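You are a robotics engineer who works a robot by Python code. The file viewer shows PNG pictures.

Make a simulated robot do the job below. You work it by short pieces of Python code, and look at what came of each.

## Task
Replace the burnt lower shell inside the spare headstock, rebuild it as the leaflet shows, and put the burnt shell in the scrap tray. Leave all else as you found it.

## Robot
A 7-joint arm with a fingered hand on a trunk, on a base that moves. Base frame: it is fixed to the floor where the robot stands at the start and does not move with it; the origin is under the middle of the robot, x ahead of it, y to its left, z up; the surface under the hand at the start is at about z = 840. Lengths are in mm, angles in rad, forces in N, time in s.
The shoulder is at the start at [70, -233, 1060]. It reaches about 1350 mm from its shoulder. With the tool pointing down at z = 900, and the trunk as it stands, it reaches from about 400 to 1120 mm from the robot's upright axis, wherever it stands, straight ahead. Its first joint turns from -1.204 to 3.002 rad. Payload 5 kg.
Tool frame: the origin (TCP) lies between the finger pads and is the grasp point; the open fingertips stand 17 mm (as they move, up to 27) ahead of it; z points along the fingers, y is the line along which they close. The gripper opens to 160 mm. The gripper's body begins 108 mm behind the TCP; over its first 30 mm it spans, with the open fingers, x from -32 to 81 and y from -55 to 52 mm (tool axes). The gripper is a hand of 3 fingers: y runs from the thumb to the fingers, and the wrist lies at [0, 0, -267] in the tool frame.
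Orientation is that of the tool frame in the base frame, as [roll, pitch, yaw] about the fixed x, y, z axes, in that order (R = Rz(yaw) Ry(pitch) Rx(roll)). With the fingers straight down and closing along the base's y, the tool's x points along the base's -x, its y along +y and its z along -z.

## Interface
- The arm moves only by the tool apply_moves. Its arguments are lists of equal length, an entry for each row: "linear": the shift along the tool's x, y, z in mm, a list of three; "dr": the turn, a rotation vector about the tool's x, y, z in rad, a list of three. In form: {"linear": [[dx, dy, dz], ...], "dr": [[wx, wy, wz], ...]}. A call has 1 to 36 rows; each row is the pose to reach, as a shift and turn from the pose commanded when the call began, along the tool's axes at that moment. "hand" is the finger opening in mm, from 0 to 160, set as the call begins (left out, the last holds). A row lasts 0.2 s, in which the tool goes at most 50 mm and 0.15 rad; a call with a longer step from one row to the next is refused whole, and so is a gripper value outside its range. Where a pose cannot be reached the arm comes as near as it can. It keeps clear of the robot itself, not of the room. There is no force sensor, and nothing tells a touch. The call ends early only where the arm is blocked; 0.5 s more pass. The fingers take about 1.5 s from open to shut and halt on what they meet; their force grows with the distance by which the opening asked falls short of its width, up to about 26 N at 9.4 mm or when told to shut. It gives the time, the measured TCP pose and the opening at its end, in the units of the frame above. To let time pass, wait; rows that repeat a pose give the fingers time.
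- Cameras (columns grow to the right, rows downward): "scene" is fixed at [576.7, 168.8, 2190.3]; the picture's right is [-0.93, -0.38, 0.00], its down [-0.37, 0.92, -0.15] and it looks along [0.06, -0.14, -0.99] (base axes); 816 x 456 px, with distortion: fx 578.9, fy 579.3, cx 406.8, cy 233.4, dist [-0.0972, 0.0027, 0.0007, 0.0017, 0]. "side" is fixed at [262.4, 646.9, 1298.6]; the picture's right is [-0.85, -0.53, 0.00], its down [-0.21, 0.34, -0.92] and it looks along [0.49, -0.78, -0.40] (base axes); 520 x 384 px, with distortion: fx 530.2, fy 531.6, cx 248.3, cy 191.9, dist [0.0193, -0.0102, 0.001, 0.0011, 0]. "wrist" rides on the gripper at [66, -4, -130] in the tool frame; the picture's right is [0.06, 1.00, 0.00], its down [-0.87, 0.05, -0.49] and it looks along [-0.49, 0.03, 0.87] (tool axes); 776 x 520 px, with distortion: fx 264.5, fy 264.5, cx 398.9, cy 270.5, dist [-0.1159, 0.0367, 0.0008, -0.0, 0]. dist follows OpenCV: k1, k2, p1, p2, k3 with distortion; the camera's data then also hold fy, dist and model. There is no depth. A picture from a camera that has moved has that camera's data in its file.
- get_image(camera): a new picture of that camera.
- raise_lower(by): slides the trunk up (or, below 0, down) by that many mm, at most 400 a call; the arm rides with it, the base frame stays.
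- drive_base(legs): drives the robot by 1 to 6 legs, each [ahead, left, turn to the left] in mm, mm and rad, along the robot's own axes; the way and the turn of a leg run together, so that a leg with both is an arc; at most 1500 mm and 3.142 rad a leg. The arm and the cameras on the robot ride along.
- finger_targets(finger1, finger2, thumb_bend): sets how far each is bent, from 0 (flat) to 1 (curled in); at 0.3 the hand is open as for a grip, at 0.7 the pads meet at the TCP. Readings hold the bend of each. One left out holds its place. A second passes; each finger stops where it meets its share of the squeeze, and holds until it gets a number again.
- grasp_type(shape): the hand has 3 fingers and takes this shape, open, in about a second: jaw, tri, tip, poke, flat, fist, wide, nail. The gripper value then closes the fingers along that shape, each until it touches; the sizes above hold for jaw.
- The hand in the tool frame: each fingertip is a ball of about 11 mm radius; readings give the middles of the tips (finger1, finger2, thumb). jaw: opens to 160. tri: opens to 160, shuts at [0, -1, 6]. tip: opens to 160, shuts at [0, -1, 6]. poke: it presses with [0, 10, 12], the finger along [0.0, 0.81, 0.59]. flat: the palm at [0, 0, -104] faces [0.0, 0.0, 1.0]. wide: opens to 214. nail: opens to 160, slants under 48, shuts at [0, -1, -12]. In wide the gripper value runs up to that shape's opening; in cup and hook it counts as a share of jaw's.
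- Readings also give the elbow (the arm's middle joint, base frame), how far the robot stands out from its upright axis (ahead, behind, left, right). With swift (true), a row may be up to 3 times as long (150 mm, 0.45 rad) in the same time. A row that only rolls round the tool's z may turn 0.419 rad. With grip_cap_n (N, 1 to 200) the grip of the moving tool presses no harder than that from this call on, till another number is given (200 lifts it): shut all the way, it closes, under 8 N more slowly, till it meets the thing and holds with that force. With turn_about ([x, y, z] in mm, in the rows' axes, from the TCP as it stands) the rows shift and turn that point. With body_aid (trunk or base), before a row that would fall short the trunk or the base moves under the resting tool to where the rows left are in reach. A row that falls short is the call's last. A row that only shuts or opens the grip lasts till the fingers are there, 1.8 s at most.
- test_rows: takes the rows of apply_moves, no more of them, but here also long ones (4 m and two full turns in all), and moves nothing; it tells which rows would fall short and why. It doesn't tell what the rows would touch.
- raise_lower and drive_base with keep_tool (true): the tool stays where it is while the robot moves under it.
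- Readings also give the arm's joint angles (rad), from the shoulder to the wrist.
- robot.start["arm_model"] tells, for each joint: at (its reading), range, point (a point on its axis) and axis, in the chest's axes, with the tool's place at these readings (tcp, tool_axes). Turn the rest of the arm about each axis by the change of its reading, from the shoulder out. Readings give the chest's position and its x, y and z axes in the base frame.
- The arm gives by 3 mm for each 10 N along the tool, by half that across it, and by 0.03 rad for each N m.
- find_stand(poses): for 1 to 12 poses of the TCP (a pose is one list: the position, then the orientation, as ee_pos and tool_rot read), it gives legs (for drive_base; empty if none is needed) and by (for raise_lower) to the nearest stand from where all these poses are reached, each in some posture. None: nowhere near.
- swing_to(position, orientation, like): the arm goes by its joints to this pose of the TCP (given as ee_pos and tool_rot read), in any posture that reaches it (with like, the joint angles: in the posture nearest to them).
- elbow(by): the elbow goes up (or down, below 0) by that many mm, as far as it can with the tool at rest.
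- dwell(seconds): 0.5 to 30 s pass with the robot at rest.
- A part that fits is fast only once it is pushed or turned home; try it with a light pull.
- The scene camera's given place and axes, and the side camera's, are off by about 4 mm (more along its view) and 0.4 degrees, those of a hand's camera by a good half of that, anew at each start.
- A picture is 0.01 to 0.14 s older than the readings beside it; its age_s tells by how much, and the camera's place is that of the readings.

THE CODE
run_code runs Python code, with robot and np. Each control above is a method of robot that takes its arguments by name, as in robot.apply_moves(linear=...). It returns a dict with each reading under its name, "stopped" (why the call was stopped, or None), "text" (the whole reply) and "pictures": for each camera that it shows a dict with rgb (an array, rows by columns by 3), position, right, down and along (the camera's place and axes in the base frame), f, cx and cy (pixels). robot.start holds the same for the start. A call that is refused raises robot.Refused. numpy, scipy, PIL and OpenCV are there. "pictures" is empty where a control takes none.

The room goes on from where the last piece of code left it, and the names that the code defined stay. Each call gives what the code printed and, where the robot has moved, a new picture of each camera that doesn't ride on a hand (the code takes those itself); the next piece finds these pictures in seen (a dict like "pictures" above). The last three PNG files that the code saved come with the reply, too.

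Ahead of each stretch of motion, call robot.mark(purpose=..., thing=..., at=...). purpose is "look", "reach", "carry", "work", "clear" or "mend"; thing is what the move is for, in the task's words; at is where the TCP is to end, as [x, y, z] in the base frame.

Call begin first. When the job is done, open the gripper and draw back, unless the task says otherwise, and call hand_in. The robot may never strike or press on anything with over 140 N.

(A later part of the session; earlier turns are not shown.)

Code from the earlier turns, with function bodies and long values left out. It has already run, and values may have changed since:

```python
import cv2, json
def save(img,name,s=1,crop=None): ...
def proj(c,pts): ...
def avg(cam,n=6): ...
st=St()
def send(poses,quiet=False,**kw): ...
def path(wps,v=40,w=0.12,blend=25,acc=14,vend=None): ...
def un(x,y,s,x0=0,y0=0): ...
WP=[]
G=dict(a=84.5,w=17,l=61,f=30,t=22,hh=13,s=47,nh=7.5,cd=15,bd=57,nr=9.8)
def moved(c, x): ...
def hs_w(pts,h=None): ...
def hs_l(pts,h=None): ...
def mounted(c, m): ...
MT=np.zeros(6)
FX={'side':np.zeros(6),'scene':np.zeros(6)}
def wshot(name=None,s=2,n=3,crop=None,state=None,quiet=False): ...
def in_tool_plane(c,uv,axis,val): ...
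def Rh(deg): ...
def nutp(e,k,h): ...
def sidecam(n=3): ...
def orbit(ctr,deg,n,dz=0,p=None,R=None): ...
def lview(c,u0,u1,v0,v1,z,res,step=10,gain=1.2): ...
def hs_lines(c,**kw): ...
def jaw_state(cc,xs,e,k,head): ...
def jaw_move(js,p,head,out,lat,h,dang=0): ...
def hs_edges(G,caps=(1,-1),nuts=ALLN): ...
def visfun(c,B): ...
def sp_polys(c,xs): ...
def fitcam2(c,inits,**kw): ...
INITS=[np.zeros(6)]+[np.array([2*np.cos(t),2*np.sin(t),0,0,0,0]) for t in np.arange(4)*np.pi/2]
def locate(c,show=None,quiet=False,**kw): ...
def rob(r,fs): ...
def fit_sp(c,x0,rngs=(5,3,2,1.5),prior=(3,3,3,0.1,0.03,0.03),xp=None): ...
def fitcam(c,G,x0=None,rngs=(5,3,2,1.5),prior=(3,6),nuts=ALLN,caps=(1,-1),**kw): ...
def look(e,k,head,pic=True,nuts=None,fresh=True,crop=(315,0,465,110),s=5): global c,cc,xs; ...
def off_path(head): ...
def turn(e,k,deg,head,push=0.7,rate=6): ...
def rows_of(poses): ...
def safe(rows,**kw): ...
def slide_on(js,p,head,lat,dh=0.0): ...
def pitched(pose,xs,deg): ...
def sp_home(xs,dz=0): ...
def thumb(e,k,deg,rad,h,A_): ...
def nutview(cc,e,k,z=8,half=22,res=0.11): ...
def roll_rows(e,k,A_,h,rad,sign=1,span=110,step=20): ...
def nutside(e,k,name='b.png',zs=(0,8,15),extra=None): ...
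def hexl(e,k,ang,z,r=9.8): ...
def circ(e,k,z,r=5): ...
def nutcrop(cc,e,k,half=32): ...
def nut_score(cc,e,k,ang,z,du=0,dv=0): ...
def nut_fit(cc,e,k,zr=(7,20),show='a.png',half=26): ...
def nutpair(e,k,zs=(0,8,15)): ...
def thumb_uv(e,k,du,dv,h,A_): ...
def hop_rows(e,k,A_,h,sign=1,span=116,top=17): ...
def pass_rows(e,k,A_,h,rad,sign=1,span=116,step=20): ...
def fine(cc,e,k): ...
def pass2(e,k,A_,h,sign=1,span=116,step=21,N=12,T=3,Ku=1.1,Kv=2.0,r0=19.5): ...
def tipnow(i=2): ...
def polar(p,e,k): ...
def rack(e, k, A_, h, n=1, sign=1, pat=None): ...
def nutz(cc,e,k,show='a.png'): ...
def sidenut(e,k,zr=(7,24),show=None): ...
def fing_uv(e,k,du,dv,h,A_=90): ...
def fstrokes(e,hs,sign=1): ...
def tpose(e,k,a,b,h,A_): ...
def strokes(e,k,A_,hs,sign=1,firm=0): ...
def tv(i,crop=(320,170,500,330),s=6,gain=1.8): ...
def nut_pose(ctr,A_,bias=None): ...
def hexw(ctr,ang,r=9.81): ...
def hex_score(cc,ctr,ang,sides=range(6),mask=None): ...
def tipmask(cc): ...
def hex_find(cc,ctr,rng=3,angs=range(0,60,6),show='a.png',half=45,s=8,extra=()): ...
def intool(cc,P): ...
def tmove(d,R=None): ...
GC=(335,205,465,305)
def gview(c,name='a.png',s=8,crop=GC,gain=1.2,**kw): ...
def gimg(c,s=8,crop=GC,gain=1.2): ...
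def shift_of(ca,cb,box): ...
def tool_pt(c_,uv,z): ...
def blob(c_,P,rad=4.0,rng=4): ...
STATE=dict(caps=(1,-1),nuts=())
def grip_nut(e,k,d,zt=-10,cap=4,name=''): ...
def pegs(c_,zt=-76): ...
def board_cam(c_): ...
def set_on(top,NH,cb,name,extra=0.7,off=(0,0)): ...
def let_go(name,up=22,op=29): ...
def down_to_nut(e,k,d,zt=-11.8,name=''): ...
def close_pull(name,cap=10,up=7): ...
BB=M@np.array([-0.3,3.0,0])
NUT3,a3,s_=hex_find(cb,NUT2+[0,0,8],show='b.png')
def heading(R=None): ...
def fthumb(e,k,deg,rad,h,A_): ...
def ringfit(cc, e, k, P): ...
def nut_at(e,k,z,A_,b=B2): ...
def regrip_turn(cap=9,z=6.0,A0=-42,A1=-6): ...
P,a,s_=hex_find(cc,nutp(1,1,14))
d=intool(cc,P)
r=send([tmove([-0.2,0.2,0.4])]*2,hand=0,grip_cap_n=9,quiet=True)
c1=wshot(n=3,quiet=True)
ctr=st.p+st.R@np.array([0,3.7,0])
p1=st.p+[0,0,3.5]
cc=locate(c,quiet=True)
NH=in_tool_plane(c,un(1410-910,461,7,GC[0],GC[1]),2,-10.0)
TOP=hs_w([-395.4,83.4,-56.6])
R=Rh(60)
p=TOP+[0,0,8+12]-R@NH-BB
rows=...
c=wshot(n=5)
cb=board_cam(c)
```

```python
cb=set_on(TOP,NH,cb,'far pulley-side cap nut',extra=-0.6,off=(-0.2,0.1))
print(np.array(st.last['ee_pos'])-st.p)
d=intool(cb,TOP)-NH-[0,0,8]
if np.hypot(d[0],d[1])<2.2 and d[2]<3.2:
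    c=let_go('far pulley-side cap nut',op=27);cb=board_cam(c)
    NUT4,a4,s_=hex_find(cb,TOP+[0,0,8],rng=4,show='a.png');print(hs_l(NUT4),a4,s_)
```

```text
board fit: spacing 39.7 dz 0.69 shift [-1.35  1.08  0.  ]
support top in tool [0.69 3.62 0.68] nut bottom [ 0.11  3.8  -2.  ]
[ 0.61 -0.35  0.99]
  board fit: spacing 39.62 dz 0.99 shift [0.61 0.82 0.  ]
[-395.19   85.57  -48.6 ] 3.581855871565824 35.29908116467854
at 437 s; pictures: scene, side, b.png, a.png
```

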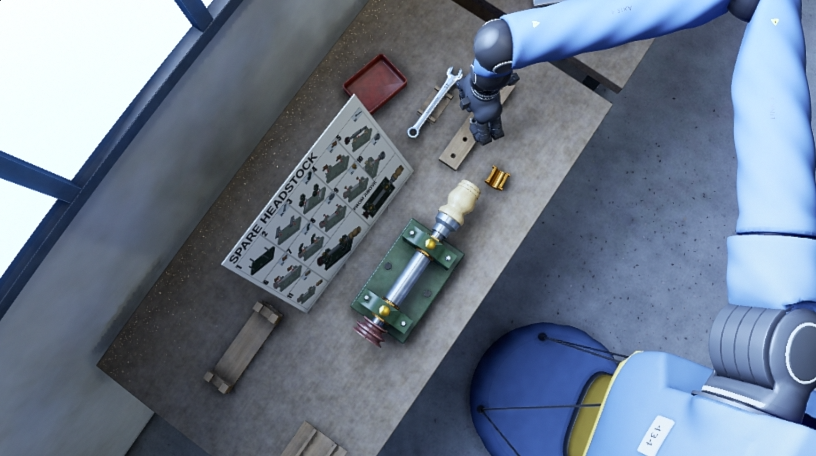

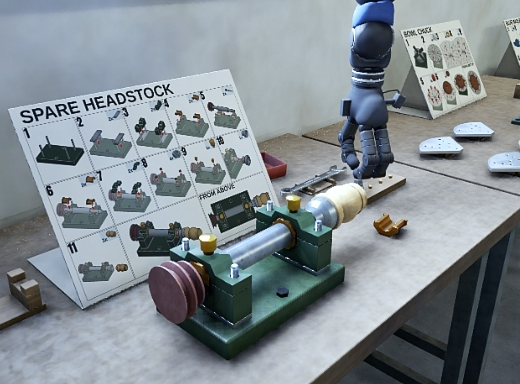

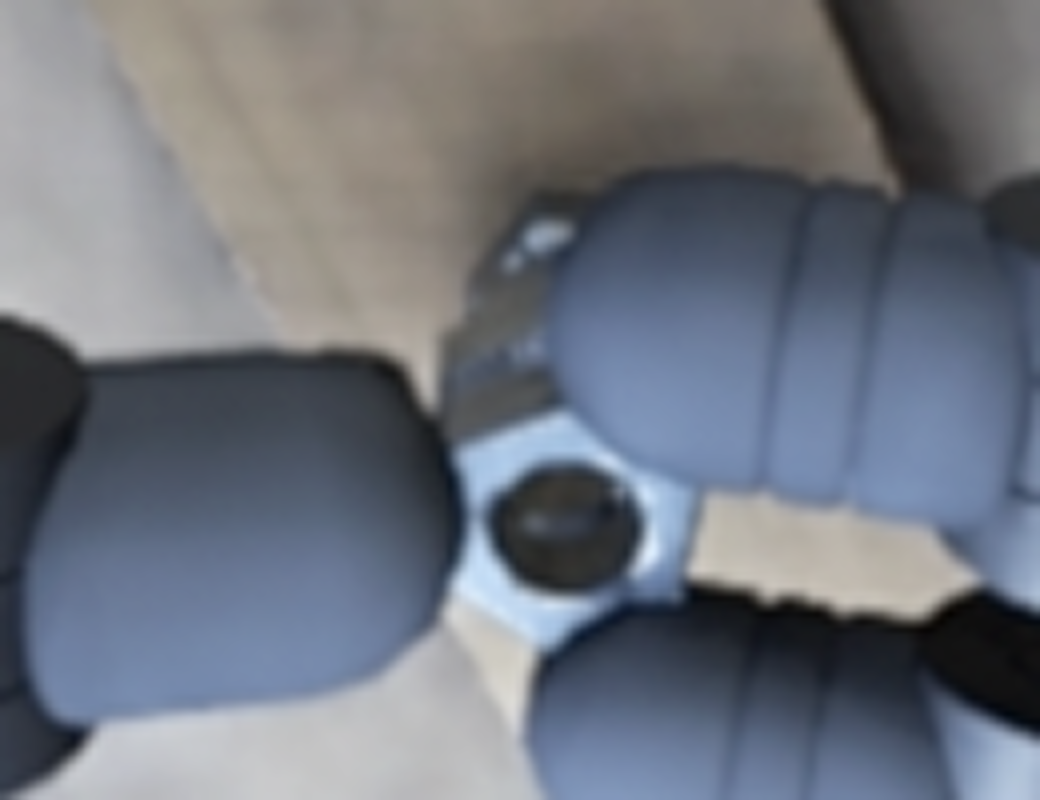

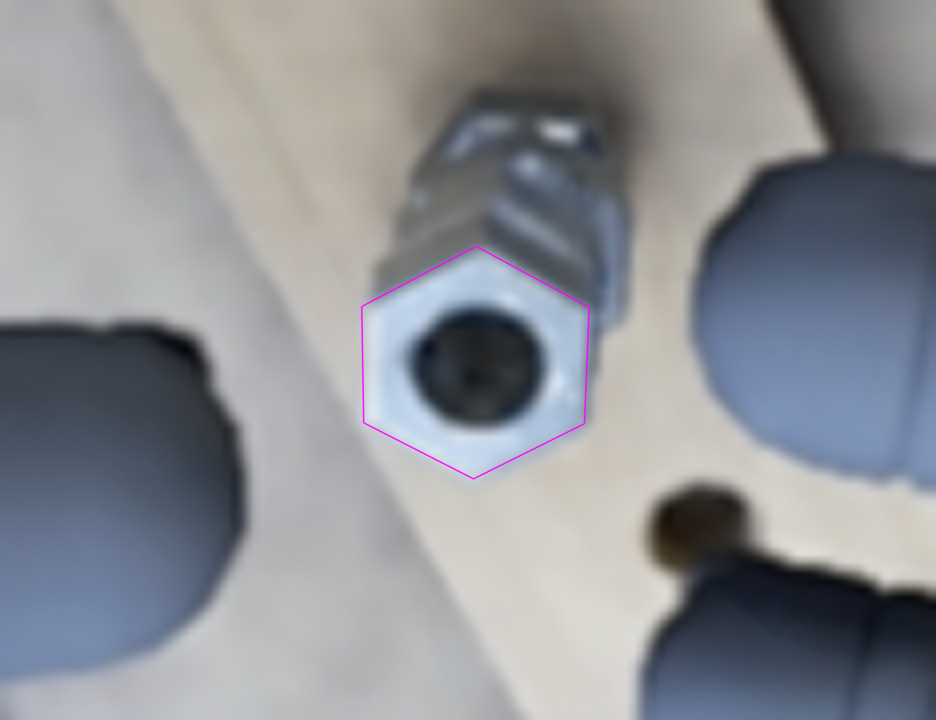

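```python
import time
print(hs_l(st.p), heading(st.R))
print({k:v for k,v in st.last.items() if k not in('pictures','text')})
c=robot.get_image(camera='scene'); 
from PIL import Image
Image.fromarray(c['pictures']['scene']['rgb']).resize((1632,912),Image.LANCZOS).save('scene.png')
c=robot.get_image(camera='side'); 
Image.fromarray(c['pictures']['side']['rgb']).resize((1560,1152),Image.LANCZOS).save('side.png')
```

```text
[-396.8    83.26  -35.34] 59.999999999999986
{'stopped': None, 't': 437.2, 'ee_pos': [602.6, -319.7, 899.0], 'tool_rot': [-3.137, 0.002, -2.304], 'opening': 27.7, 'shape': 'nail', 'bend': [0.68, 0.68, 0.54], 'fingertips': [[13.6, 23.8, -12.1], [-14.2, 23.5, -11.8], [0.1, -25.2, -14.2]], 'joint angles': [1.883, 1.281, -2.183, 1.916, -1.244, -0.03, -0.232], 'elbow': [245.3, -512.1, 1398.2], "joints allow a turn about the tool's z of": [3.142, -2.793], 'trunk travel left (down, up)': [-754.0, 186.0], 'robot x, y, heading': [-10.8, 250.3, 0.001], 'stands out': [688.0, 280.0, 280.0, 862.0], 'chest position': [-5.8, 240.5, 1363.0], 'chest axes': [[1.0, -0.0014, -0.0031], [0.0014, 1.0, 0.0059], [0.0031, -0.0059, 1.0]]}
at 437 s; pictures: scene.png, side.png
```

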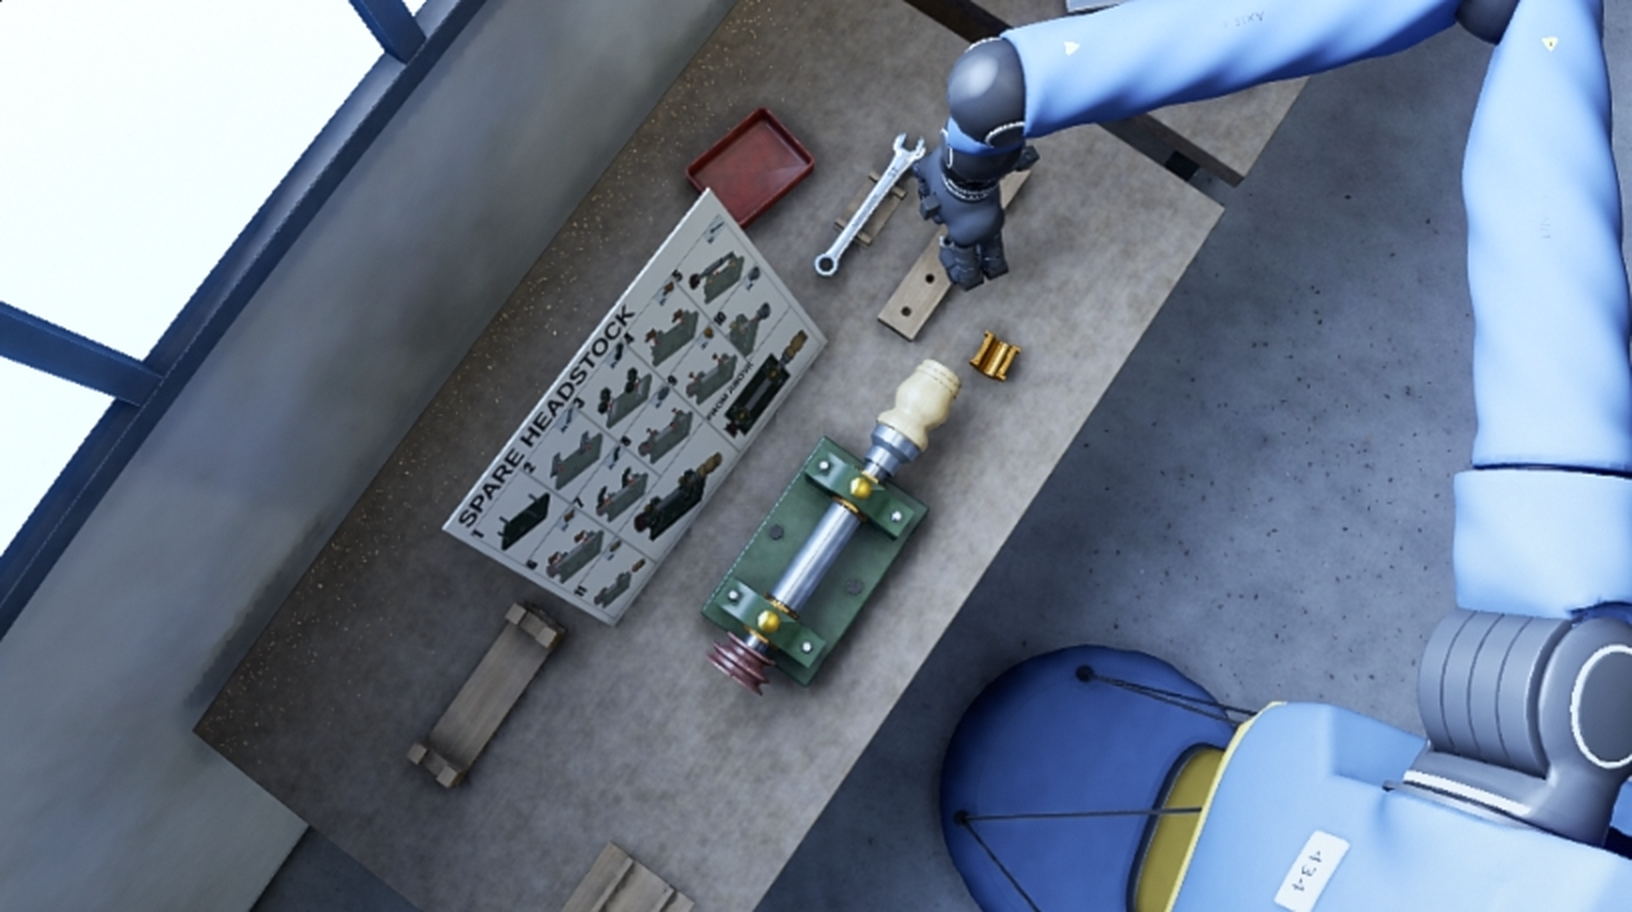

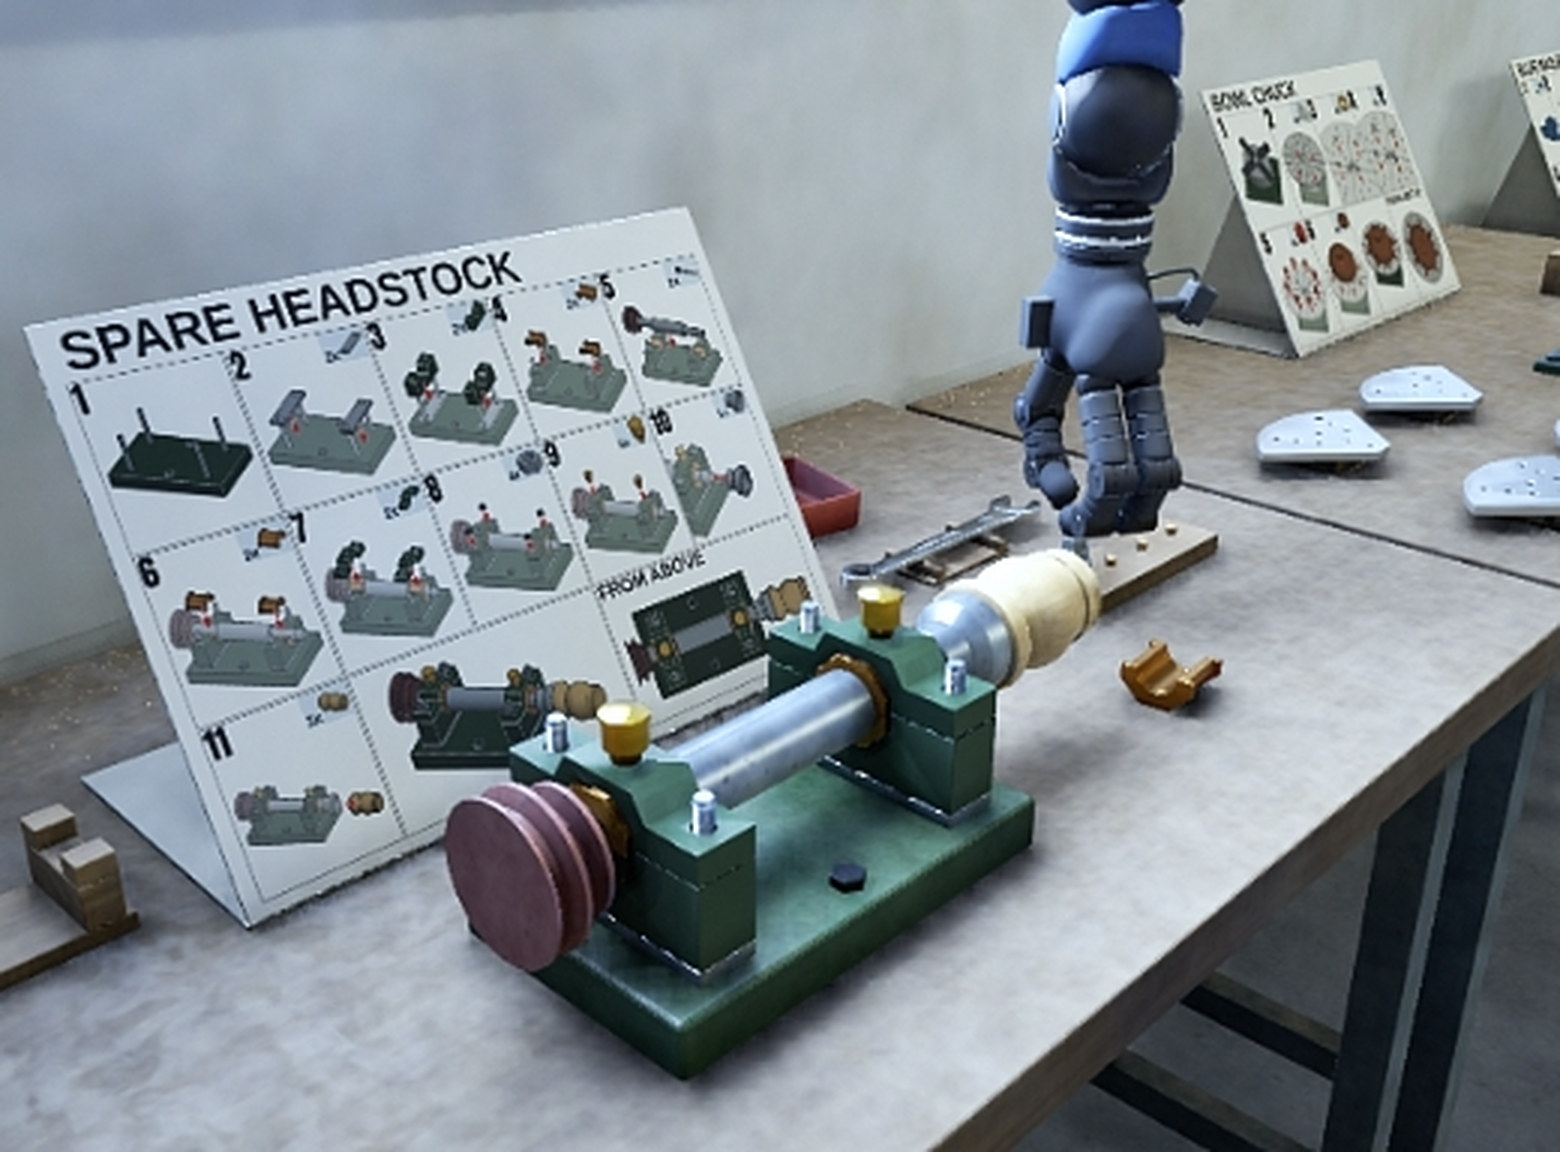

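```python
print(G, INITS[:3], len(INITS), STATE)
for i,c in enumerate(WP):
    if i%3==0: print(i, np.round(hs_l(c['tcp'])), round(heading(c['R'])))
print(robot.start['arm_model'])
```

```text
{'a': 84.9, 'w': 16.9, 'l': 61.95, 'f': np.float64(31.11719703526153), 't': np.float64(21.96110713138933), 'hh': np.float64(12.95829274271968), 's': 48, 'nh': np.float64(7.852274126148996), 'cd': 15, 'bd': 57, 'nr': np.float64(9.799064830764005), 'bv': np.float64(55.041835154506124), 'bz': np.float64(-59.932622677624906), 'br': np.float64(9.090150306738641)} [array([0., 0., 0., 0., 0., 0.]), array([2., 0., 0., 0., 0., 0.]), array([0., 2., 0., 0., 0., 0.])] 5 {'caps': (1, -1), 'nuts': ()}
0 [-48. 213. 148.] 12
3 [ 87. -55.  59.] 22
6 [ 83. -53.  19.] 23
9 [ 82. -52.  21.] 22
12 [168. -32.  17.] -30
15 [-383.  188.  -73.] 89
18 [-383.  188.  -14.] 89
21 [-342.  336.  -59.] 73
24 [-326.  346.  -67.] 88
27 [-361.  339.  -21.] 87
30 [-375.  337.  -67.] 90
33 [-375.  338.  -60.] 90
36 [ 30. -86.  21.] 104
39 [  -1. -102.    5.] 119
42 [ 106. -166.    4.] 163
45 [178. 128.  17.] 44
48 [184.  58.   4.] 82
51 [-12. 115.  15.] 45
54 [-384.  189.  -82.] 90
57 [-59. -42.  18.] 90
60 [-62. -45.  19.] 90
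63 [-101.  -27.   14.] 85
66 [-72. -36.  21.] 92
69 [-90.  -5.  19.] 90
72 [ 69. -11.  19.] 90
75 [79.  0. 18.] 90
78 [42. -1. 18.] -105
81 [-127.    0.   19.] -105
84 [-81. -48.   5.] 159
87 [-82. -47.  13.] 159
90 [-396.   83.  -63.] 90
93 [-82.  45.  32.] -169
96 [-81.  48.  10.] -169
99 [-80.  46.   3.] -149
102 [-83.  46.   2.] -149
105 [-396.   87.  -62.] 120
108 [ 81. -46.  30.] 32
111 [ 82. -45.   8.] 32
114 [ 83. -45.  10.] 32
117 [-396.   85.  -47.] 60
120 [82. 46.  2.] -30
123 [82. 47.  7.] -6
126 [82. 48.  6.] -9
129 [75. 65. -1.] -30
132 [78. 46.  7.] -30
135 [82. 47.  6.] -30
138 [106.   0.  20.] 60
141 [81. 46.  5.] -23
144 [81. 47.  7.] -6
147 [80. 48. 12.] -6
150 [80. 48.  7.] -7
153 [-398.   86.  -37.] 60
{'at': [2.32548, 0.20909, -2.01463, 1.41668, -1.46067, 0.75835, 1.08071], 'range': [[-1.15192, 2.96706], [-0.40143, 2.56563], [-2.56563, 2.56563], [0.03491, 2.51327], [-1.46608, 1.46608], [-2.00713, 2.00713], [-3.00197, 3.00197]], 'point': [[65.0, -143.0, 1.2], [65.0, -230.9, 1.3], [184.6, -265.7, 114.9], [479.7, -313.4, 372.9], [730.8, 30.5, 365.7], [788.5, -0.3, 297.9], [788.9, -0.5, 242.9]], 'axis': [[0.0, -1.0, 0.0021], [0.6885, -0.0016, -0.7252], [0.7094, -0.2061, 0.6739], [-0.5572, 0.4215, 0.7155], [0.6348, -0.3393, 0.6942], [0.4709, 0.8822, 0.0006], [0.0082, -0.0037, -1.0]], 'slides': [False, False, False, False, False, False, False], 'tcp': [790.7, -1.3, 31.2], 'tool_axes': [[-1.0, 0.0002, -0.0082], [0.0003, 1.0, -0.0037], [0.0082, -0.0037, -1.0]]}
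at 437 s; pictures: none, as the robot has not moved
```

```python
cs=sidecam(10)
save(cs['rgb'],'a.png',6,(140,170,380,340))
save(cs['rgb'],'b.png',6,(10,70,280,300))
sc=moved(avg('scene',8),FX['scene'])
im=lview(sc,-600,600,-150,450,-90,0.75,50)
Image.fromarray(np.array(im)).save('c.png')
```

```text
at 437 s; pictures: a.png, b.png, c.png
```

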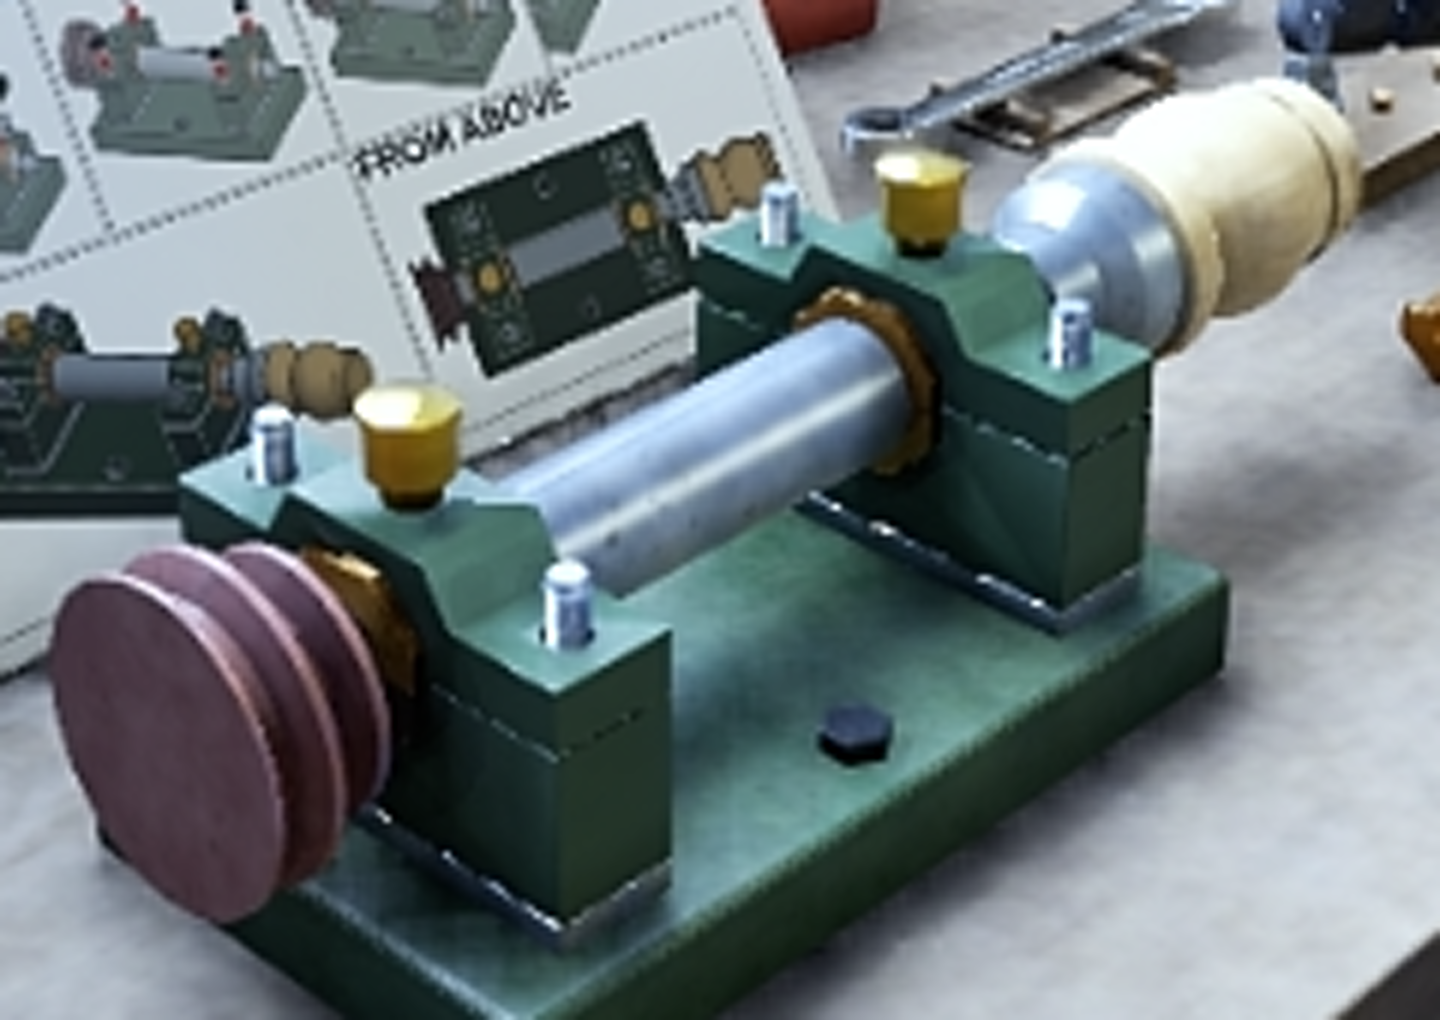

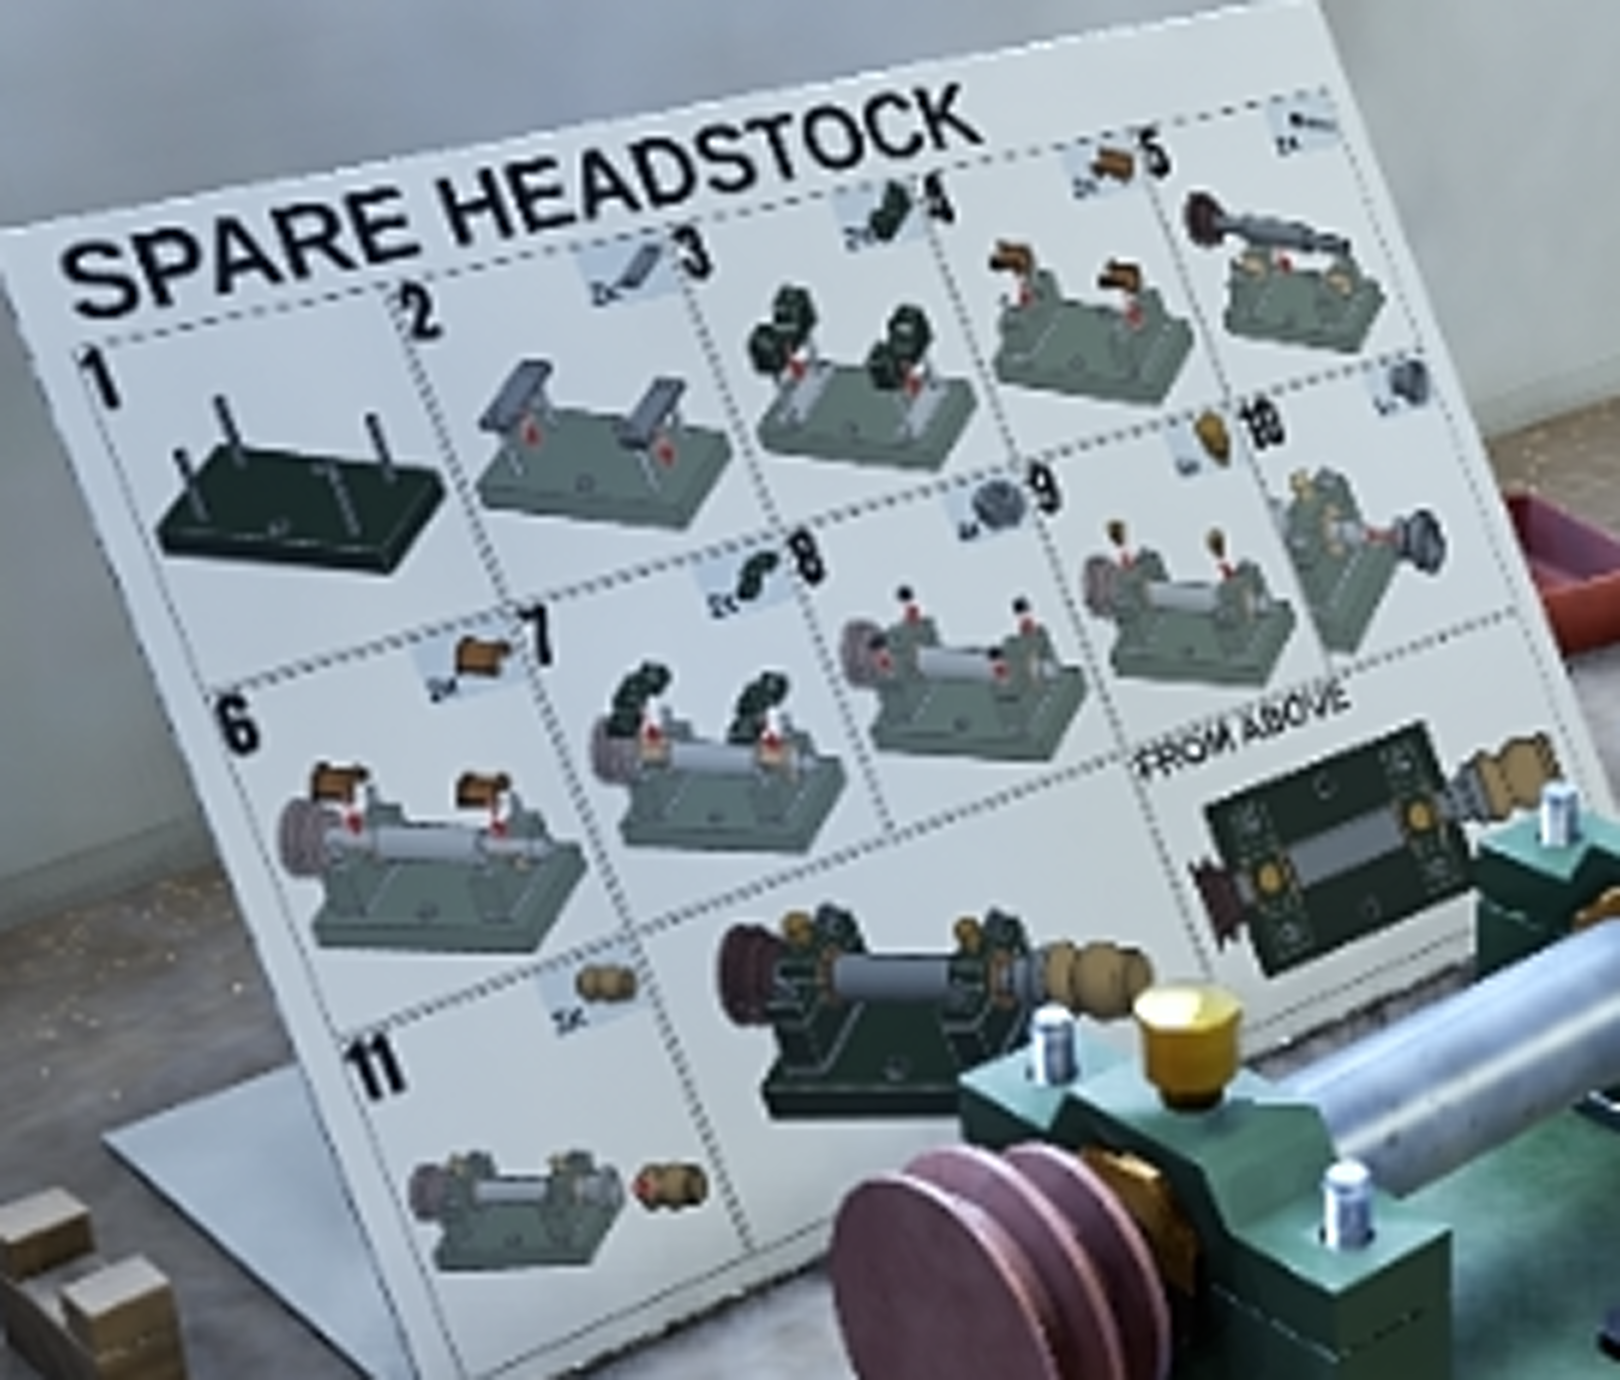

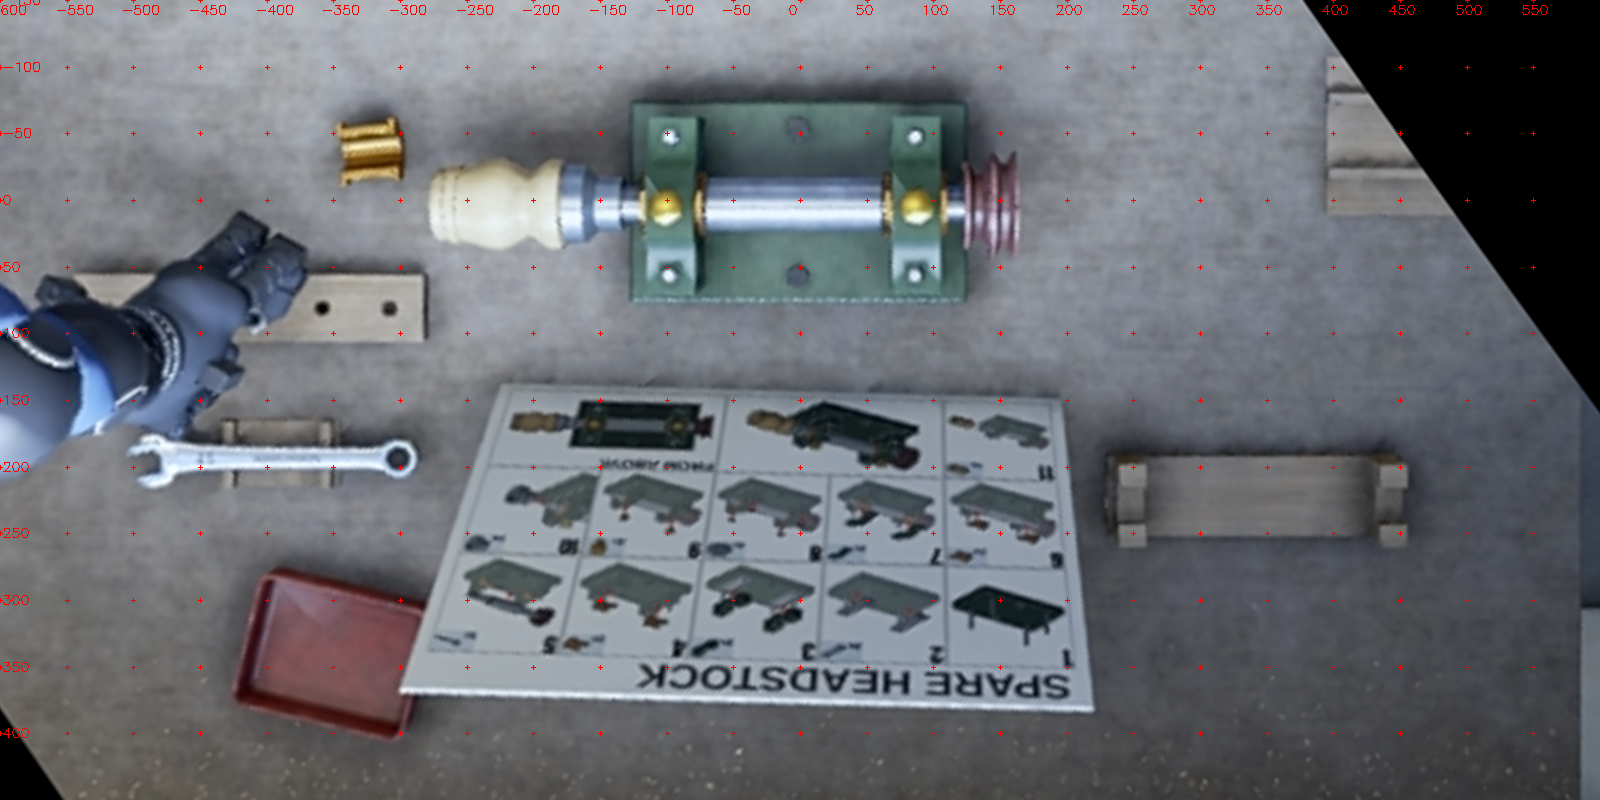

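```python
seen_={}
for p,R,r in st.log:
    k=(r['shape'],int(round(r['opening']/4)))
    seen_[k]=(r['opening'],r['fingertips'],r['bend'])
for k in sorted(seen_): print(k[0],seen_[k])
# which stored wrist pictures show the new shell, and how close
Pn=hs_w([-322,-35,-80])
for i,c in enumerate(WP):
    uv=proj(c,Pn)[0];d=(Pn-c['position']);
    if d@c['along']>0.5*np.linalg.norm(d) and 20<uv[0]<756 and 20<uv[1]<500: print(i,np.round(uv),round(np.linalg.norm(d)))
```

```text
jaw (0.1, [[14.9, 5.6, 4.5], [-14.7, 4.7, 4.5], [0.1, -4.7, 3.1]], [0.72, 0.72, 0.71])
jaw (5.1, [[15.3, 11.3, 4.9], [-15.1, 9.1, 4.4], [-0.3, -11.5, 2.9]], [0.7, 0.71, 0.69])
jaw (9.5, [[14.6, 15.1, 6.6], [-15.7, 14.4, 6.4], [0.5, -16.3, 5.7]], [0.68, 0.68, 0.67])
jaw (13.5, [[14.5, 16.7, 7.4], [-15.6, 18.0, 5.2], [1.0, -18.9, 4.5]], [0.67, 0.66, 0.67])
jaw (19.6, [[15.1, 20.3, 6.8], [-15.5, 20.4, 5.4], [0.4, -22.2, 4.4]], [0.65, 0.65, 0.65])
jaw (25.5, [[14.5, 22.0, 6.2], [-14.6, 23.7, 6.3], [0.1, -23.2, 4.4]], [0.64, 0.64, 0.64])
jaw (29.1, [[15.0, 25.0, 7.0], [-15.1, 24.0, 5.6], [0.1, -27.5, 4.8]], [0.63, 0.63, 0.62])
jaw (41.8, [[14.9, 30.5, 6.1], [-15.5, 31.0, 5.2], [-1.1, -32.0, 4.5]], [0.6, 0.6, 0.59])
jaw (43.3, [[14.9, 30.5, 6.1], [-15.0, 28.3, 5.1], [0.2, -31.2, 2.6]], [0.6, 0.61, 0.59])
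jaw (75.8, [[15.0, 41.8, 5.1], [-14.9, 42.1, 5.2], [0.5, -56.2, 4.6]], [0.54, 0.54, 0.47])
jaw (127.5, [[14.9, 75.5, 6.1], [-14.8, 74.5, 5.7], [0.0, -76.9, 4.6]], [0.38, 0.38, 0.39])
jaw (130.5, [[14.9, 75.5, 6.1], [-14.8, 74.5, 5.7], [-0.1, -80.2, 3.9]], [0.38, 0.38, 0.37])
nail (0.5, [[15.1, 8.8, -11.7], [-15.2, 8.3, -12.9], [0.1, -13.9, -13.2]], [0.75, 0.75, 0.85])
nail (3.6, [[14.6, 10.9, -11.1], [-15.1, 12.0, -12.2], [0.0, -14.2, -13.7]], [0.74, 0.74, 0.6])
nail (7.0, [[14.2, 11.7, -11.9], [-15.7, 12.9, -11.6], [0.6, -15.1, -13.6]], [0.74, 0.73, 0.59])
nail (12.3, [[15.3, 18.8, -11.8], [-15.0, 18.7, -9.9], [0.0, -22.5, -11.7]], [0.71, 0.71, 0.56])
nail (17.1, [[14.4, 19.2, -12.2], [-15.0, 18.6, -12.1], [-0.5, -21.1, -12.8]], [0.71, 0.71, 0.57])
nail (21.4, [[14.7, 21.8, -11.2], [-15.1, 20.4, -11.6], [0.4, -23.1, -12.8]], [0.7, 0.7, 0.55])
nail (23.1, [[14.5, 20.7, -11.7], [-14.8, 20.1, -10.8], [0.1, -25.0, -14.2]], [0.7, 0.71, 0.54])
nail (27.7, [[13.6, 23.8, -12.1], [-14.2, 23.5, -11.8], [0.1, -25.2, -14.2]], [0.68, 0.68, 0.54])
nail (33.4, [[15.0, 26.6, -12.6], [-15.0, 26.6, -11.8], [0.3, -28.1, -13.1]], [0.67, 0.67, 0.53])
nail (35.1, [[15.4, 30.3, -11.2], [-14.9, 30.6, -12.1], [-0.4, -20.9, -17.1]], [0.64, 0.64, 0.55])
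nail (60.6, [[15.2, 39.5, -2.3], [-15.5, 40.3, -2.0], [0.6, -42.2, -3.8]], [0.57, 0.57, 0.42])
nail (137.6, [[14.7, 80.3, 5.6], [-15.3, 80.0, 5.6], [0.9, -78.5, 7.0]], [0.35, 0.35, 0.36])
nail (139.6, [[14.7, 80.4, 7.0], [-15.0, 80.7, 6.2], [0.2, -81.8, 5.3]], [0.35, 0.35, 0.35])
nail (142.5, [[15.1, 79.8, 6.9], [-15.2, 80.5, 6.9], [-0.4, -88.9, 2.6]], [0.35, 0.35, 0.34])
2 [ 64. 159.] 528
12 [ 81. 367.] 569
13 [ 89. 351.] 541
14 [636. 302.] 319
15 [670. 327.] 297
16 [668. 327.] 297
17 [667. 324.] 298
18 [615. 287.] 329
40 [563. 279.] 304
44 [603. 355.] 444
53 [665. 327.] 298
54 [682. 343.] 294
55 [682. 343.] 294
76 [420. 447.] 527
77 [424. 442.] 516
78 [422. 434.] 488
79 [422. 435.] 489
80 [400. 386.] 382
81 [401. 364.] 350
82 [402. 364.] 348
83 [667. 114.] 328
84 [705. 108.] 312
85 [704. 108.] 312
86 [692. 114.] 316
87 [691. 112.] 318
88 [691. 112.] 318
89 [691. 112.] 318
90 [542. 343.] 236
91 [550. 355.] 229
92 [538. 337.] 240
93 [570. 318.] 381
94 [582. 335.] 364
95 [582. 335.] 363
96 [579. 332.] 370
97 [582. 337.] 363
98 [582. 337.] 364
99 [522. 375.] 376
100 [519. 371.] 379
101 [519. 371.] 379
102 [521. 375.] 374
103 [521. 375.] 373
104 [520. 370.] 378
105 [467. 383.] 252
106 [467. 394.] 242
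107 [465. 372.] 253
115 [597. 259.] 223
116 [610. 267.] 219
117 [592. 256.] 229
118 [ 75. 296.] 495
119 [ 37. 313.] 483
120 [ 37. 313.] 483
121 [ 44. 311.] 486
124 [ 61. 326.] 487
125 [ 60. 324.] 486
130 [ 42. 312.] 485
131 [ 40. 314.] 482
132 [ 52. 308.] 483
133 [ 41. 312.] 482
134 [ 40. 313.] 482
135 [ 46. 309.] 485
145 [116. 361.] 495
146 [116. 360.] 496
148 [ 67. 332.] 487
149 [ 66. 332.] 487
151 [594. 258.] 230
152 [602. 261.] 222
153 [585. 251.] 238
at 437 s; pictures: none, as the robot has not moved
```

```python
tiles=[]
for i in (91,106,116,54):
    c=mounted(WP[i],MT);uv=proj(c,Pn)[0].round().astype(int)
    t=c['rgb'][uv[1]-45:uv[1]+45,uv[0]-55:uv[0]+55]
    tiles.append(cv2.resize((255*(t/255.)**0.8).astype(np.uint8),None,fx=7,fy=7,interpolation=cv2.INTER_CUBIC));print(i,uv[0]-55,uv[1]-45)
Image.fromarray(np.vstack([np.hstack(tiles[:2]),np.hstack(tiles[2:])])).save('a.png')
uv=proj(cs,Pn)[0].round().astype(int);print(uv)
save(cs['rgb'],'b.png',16,(uv[0]-30,uv[1]-22,uv[0]+30,uv[1]+22))
save(WP[138]['rgb'],'c.png',2)
```

```text
91 493 310
106 411 347
116 551 224
54 621 297
[390 223]
at 437 s; pictures: a.png, b.png, c.png
```

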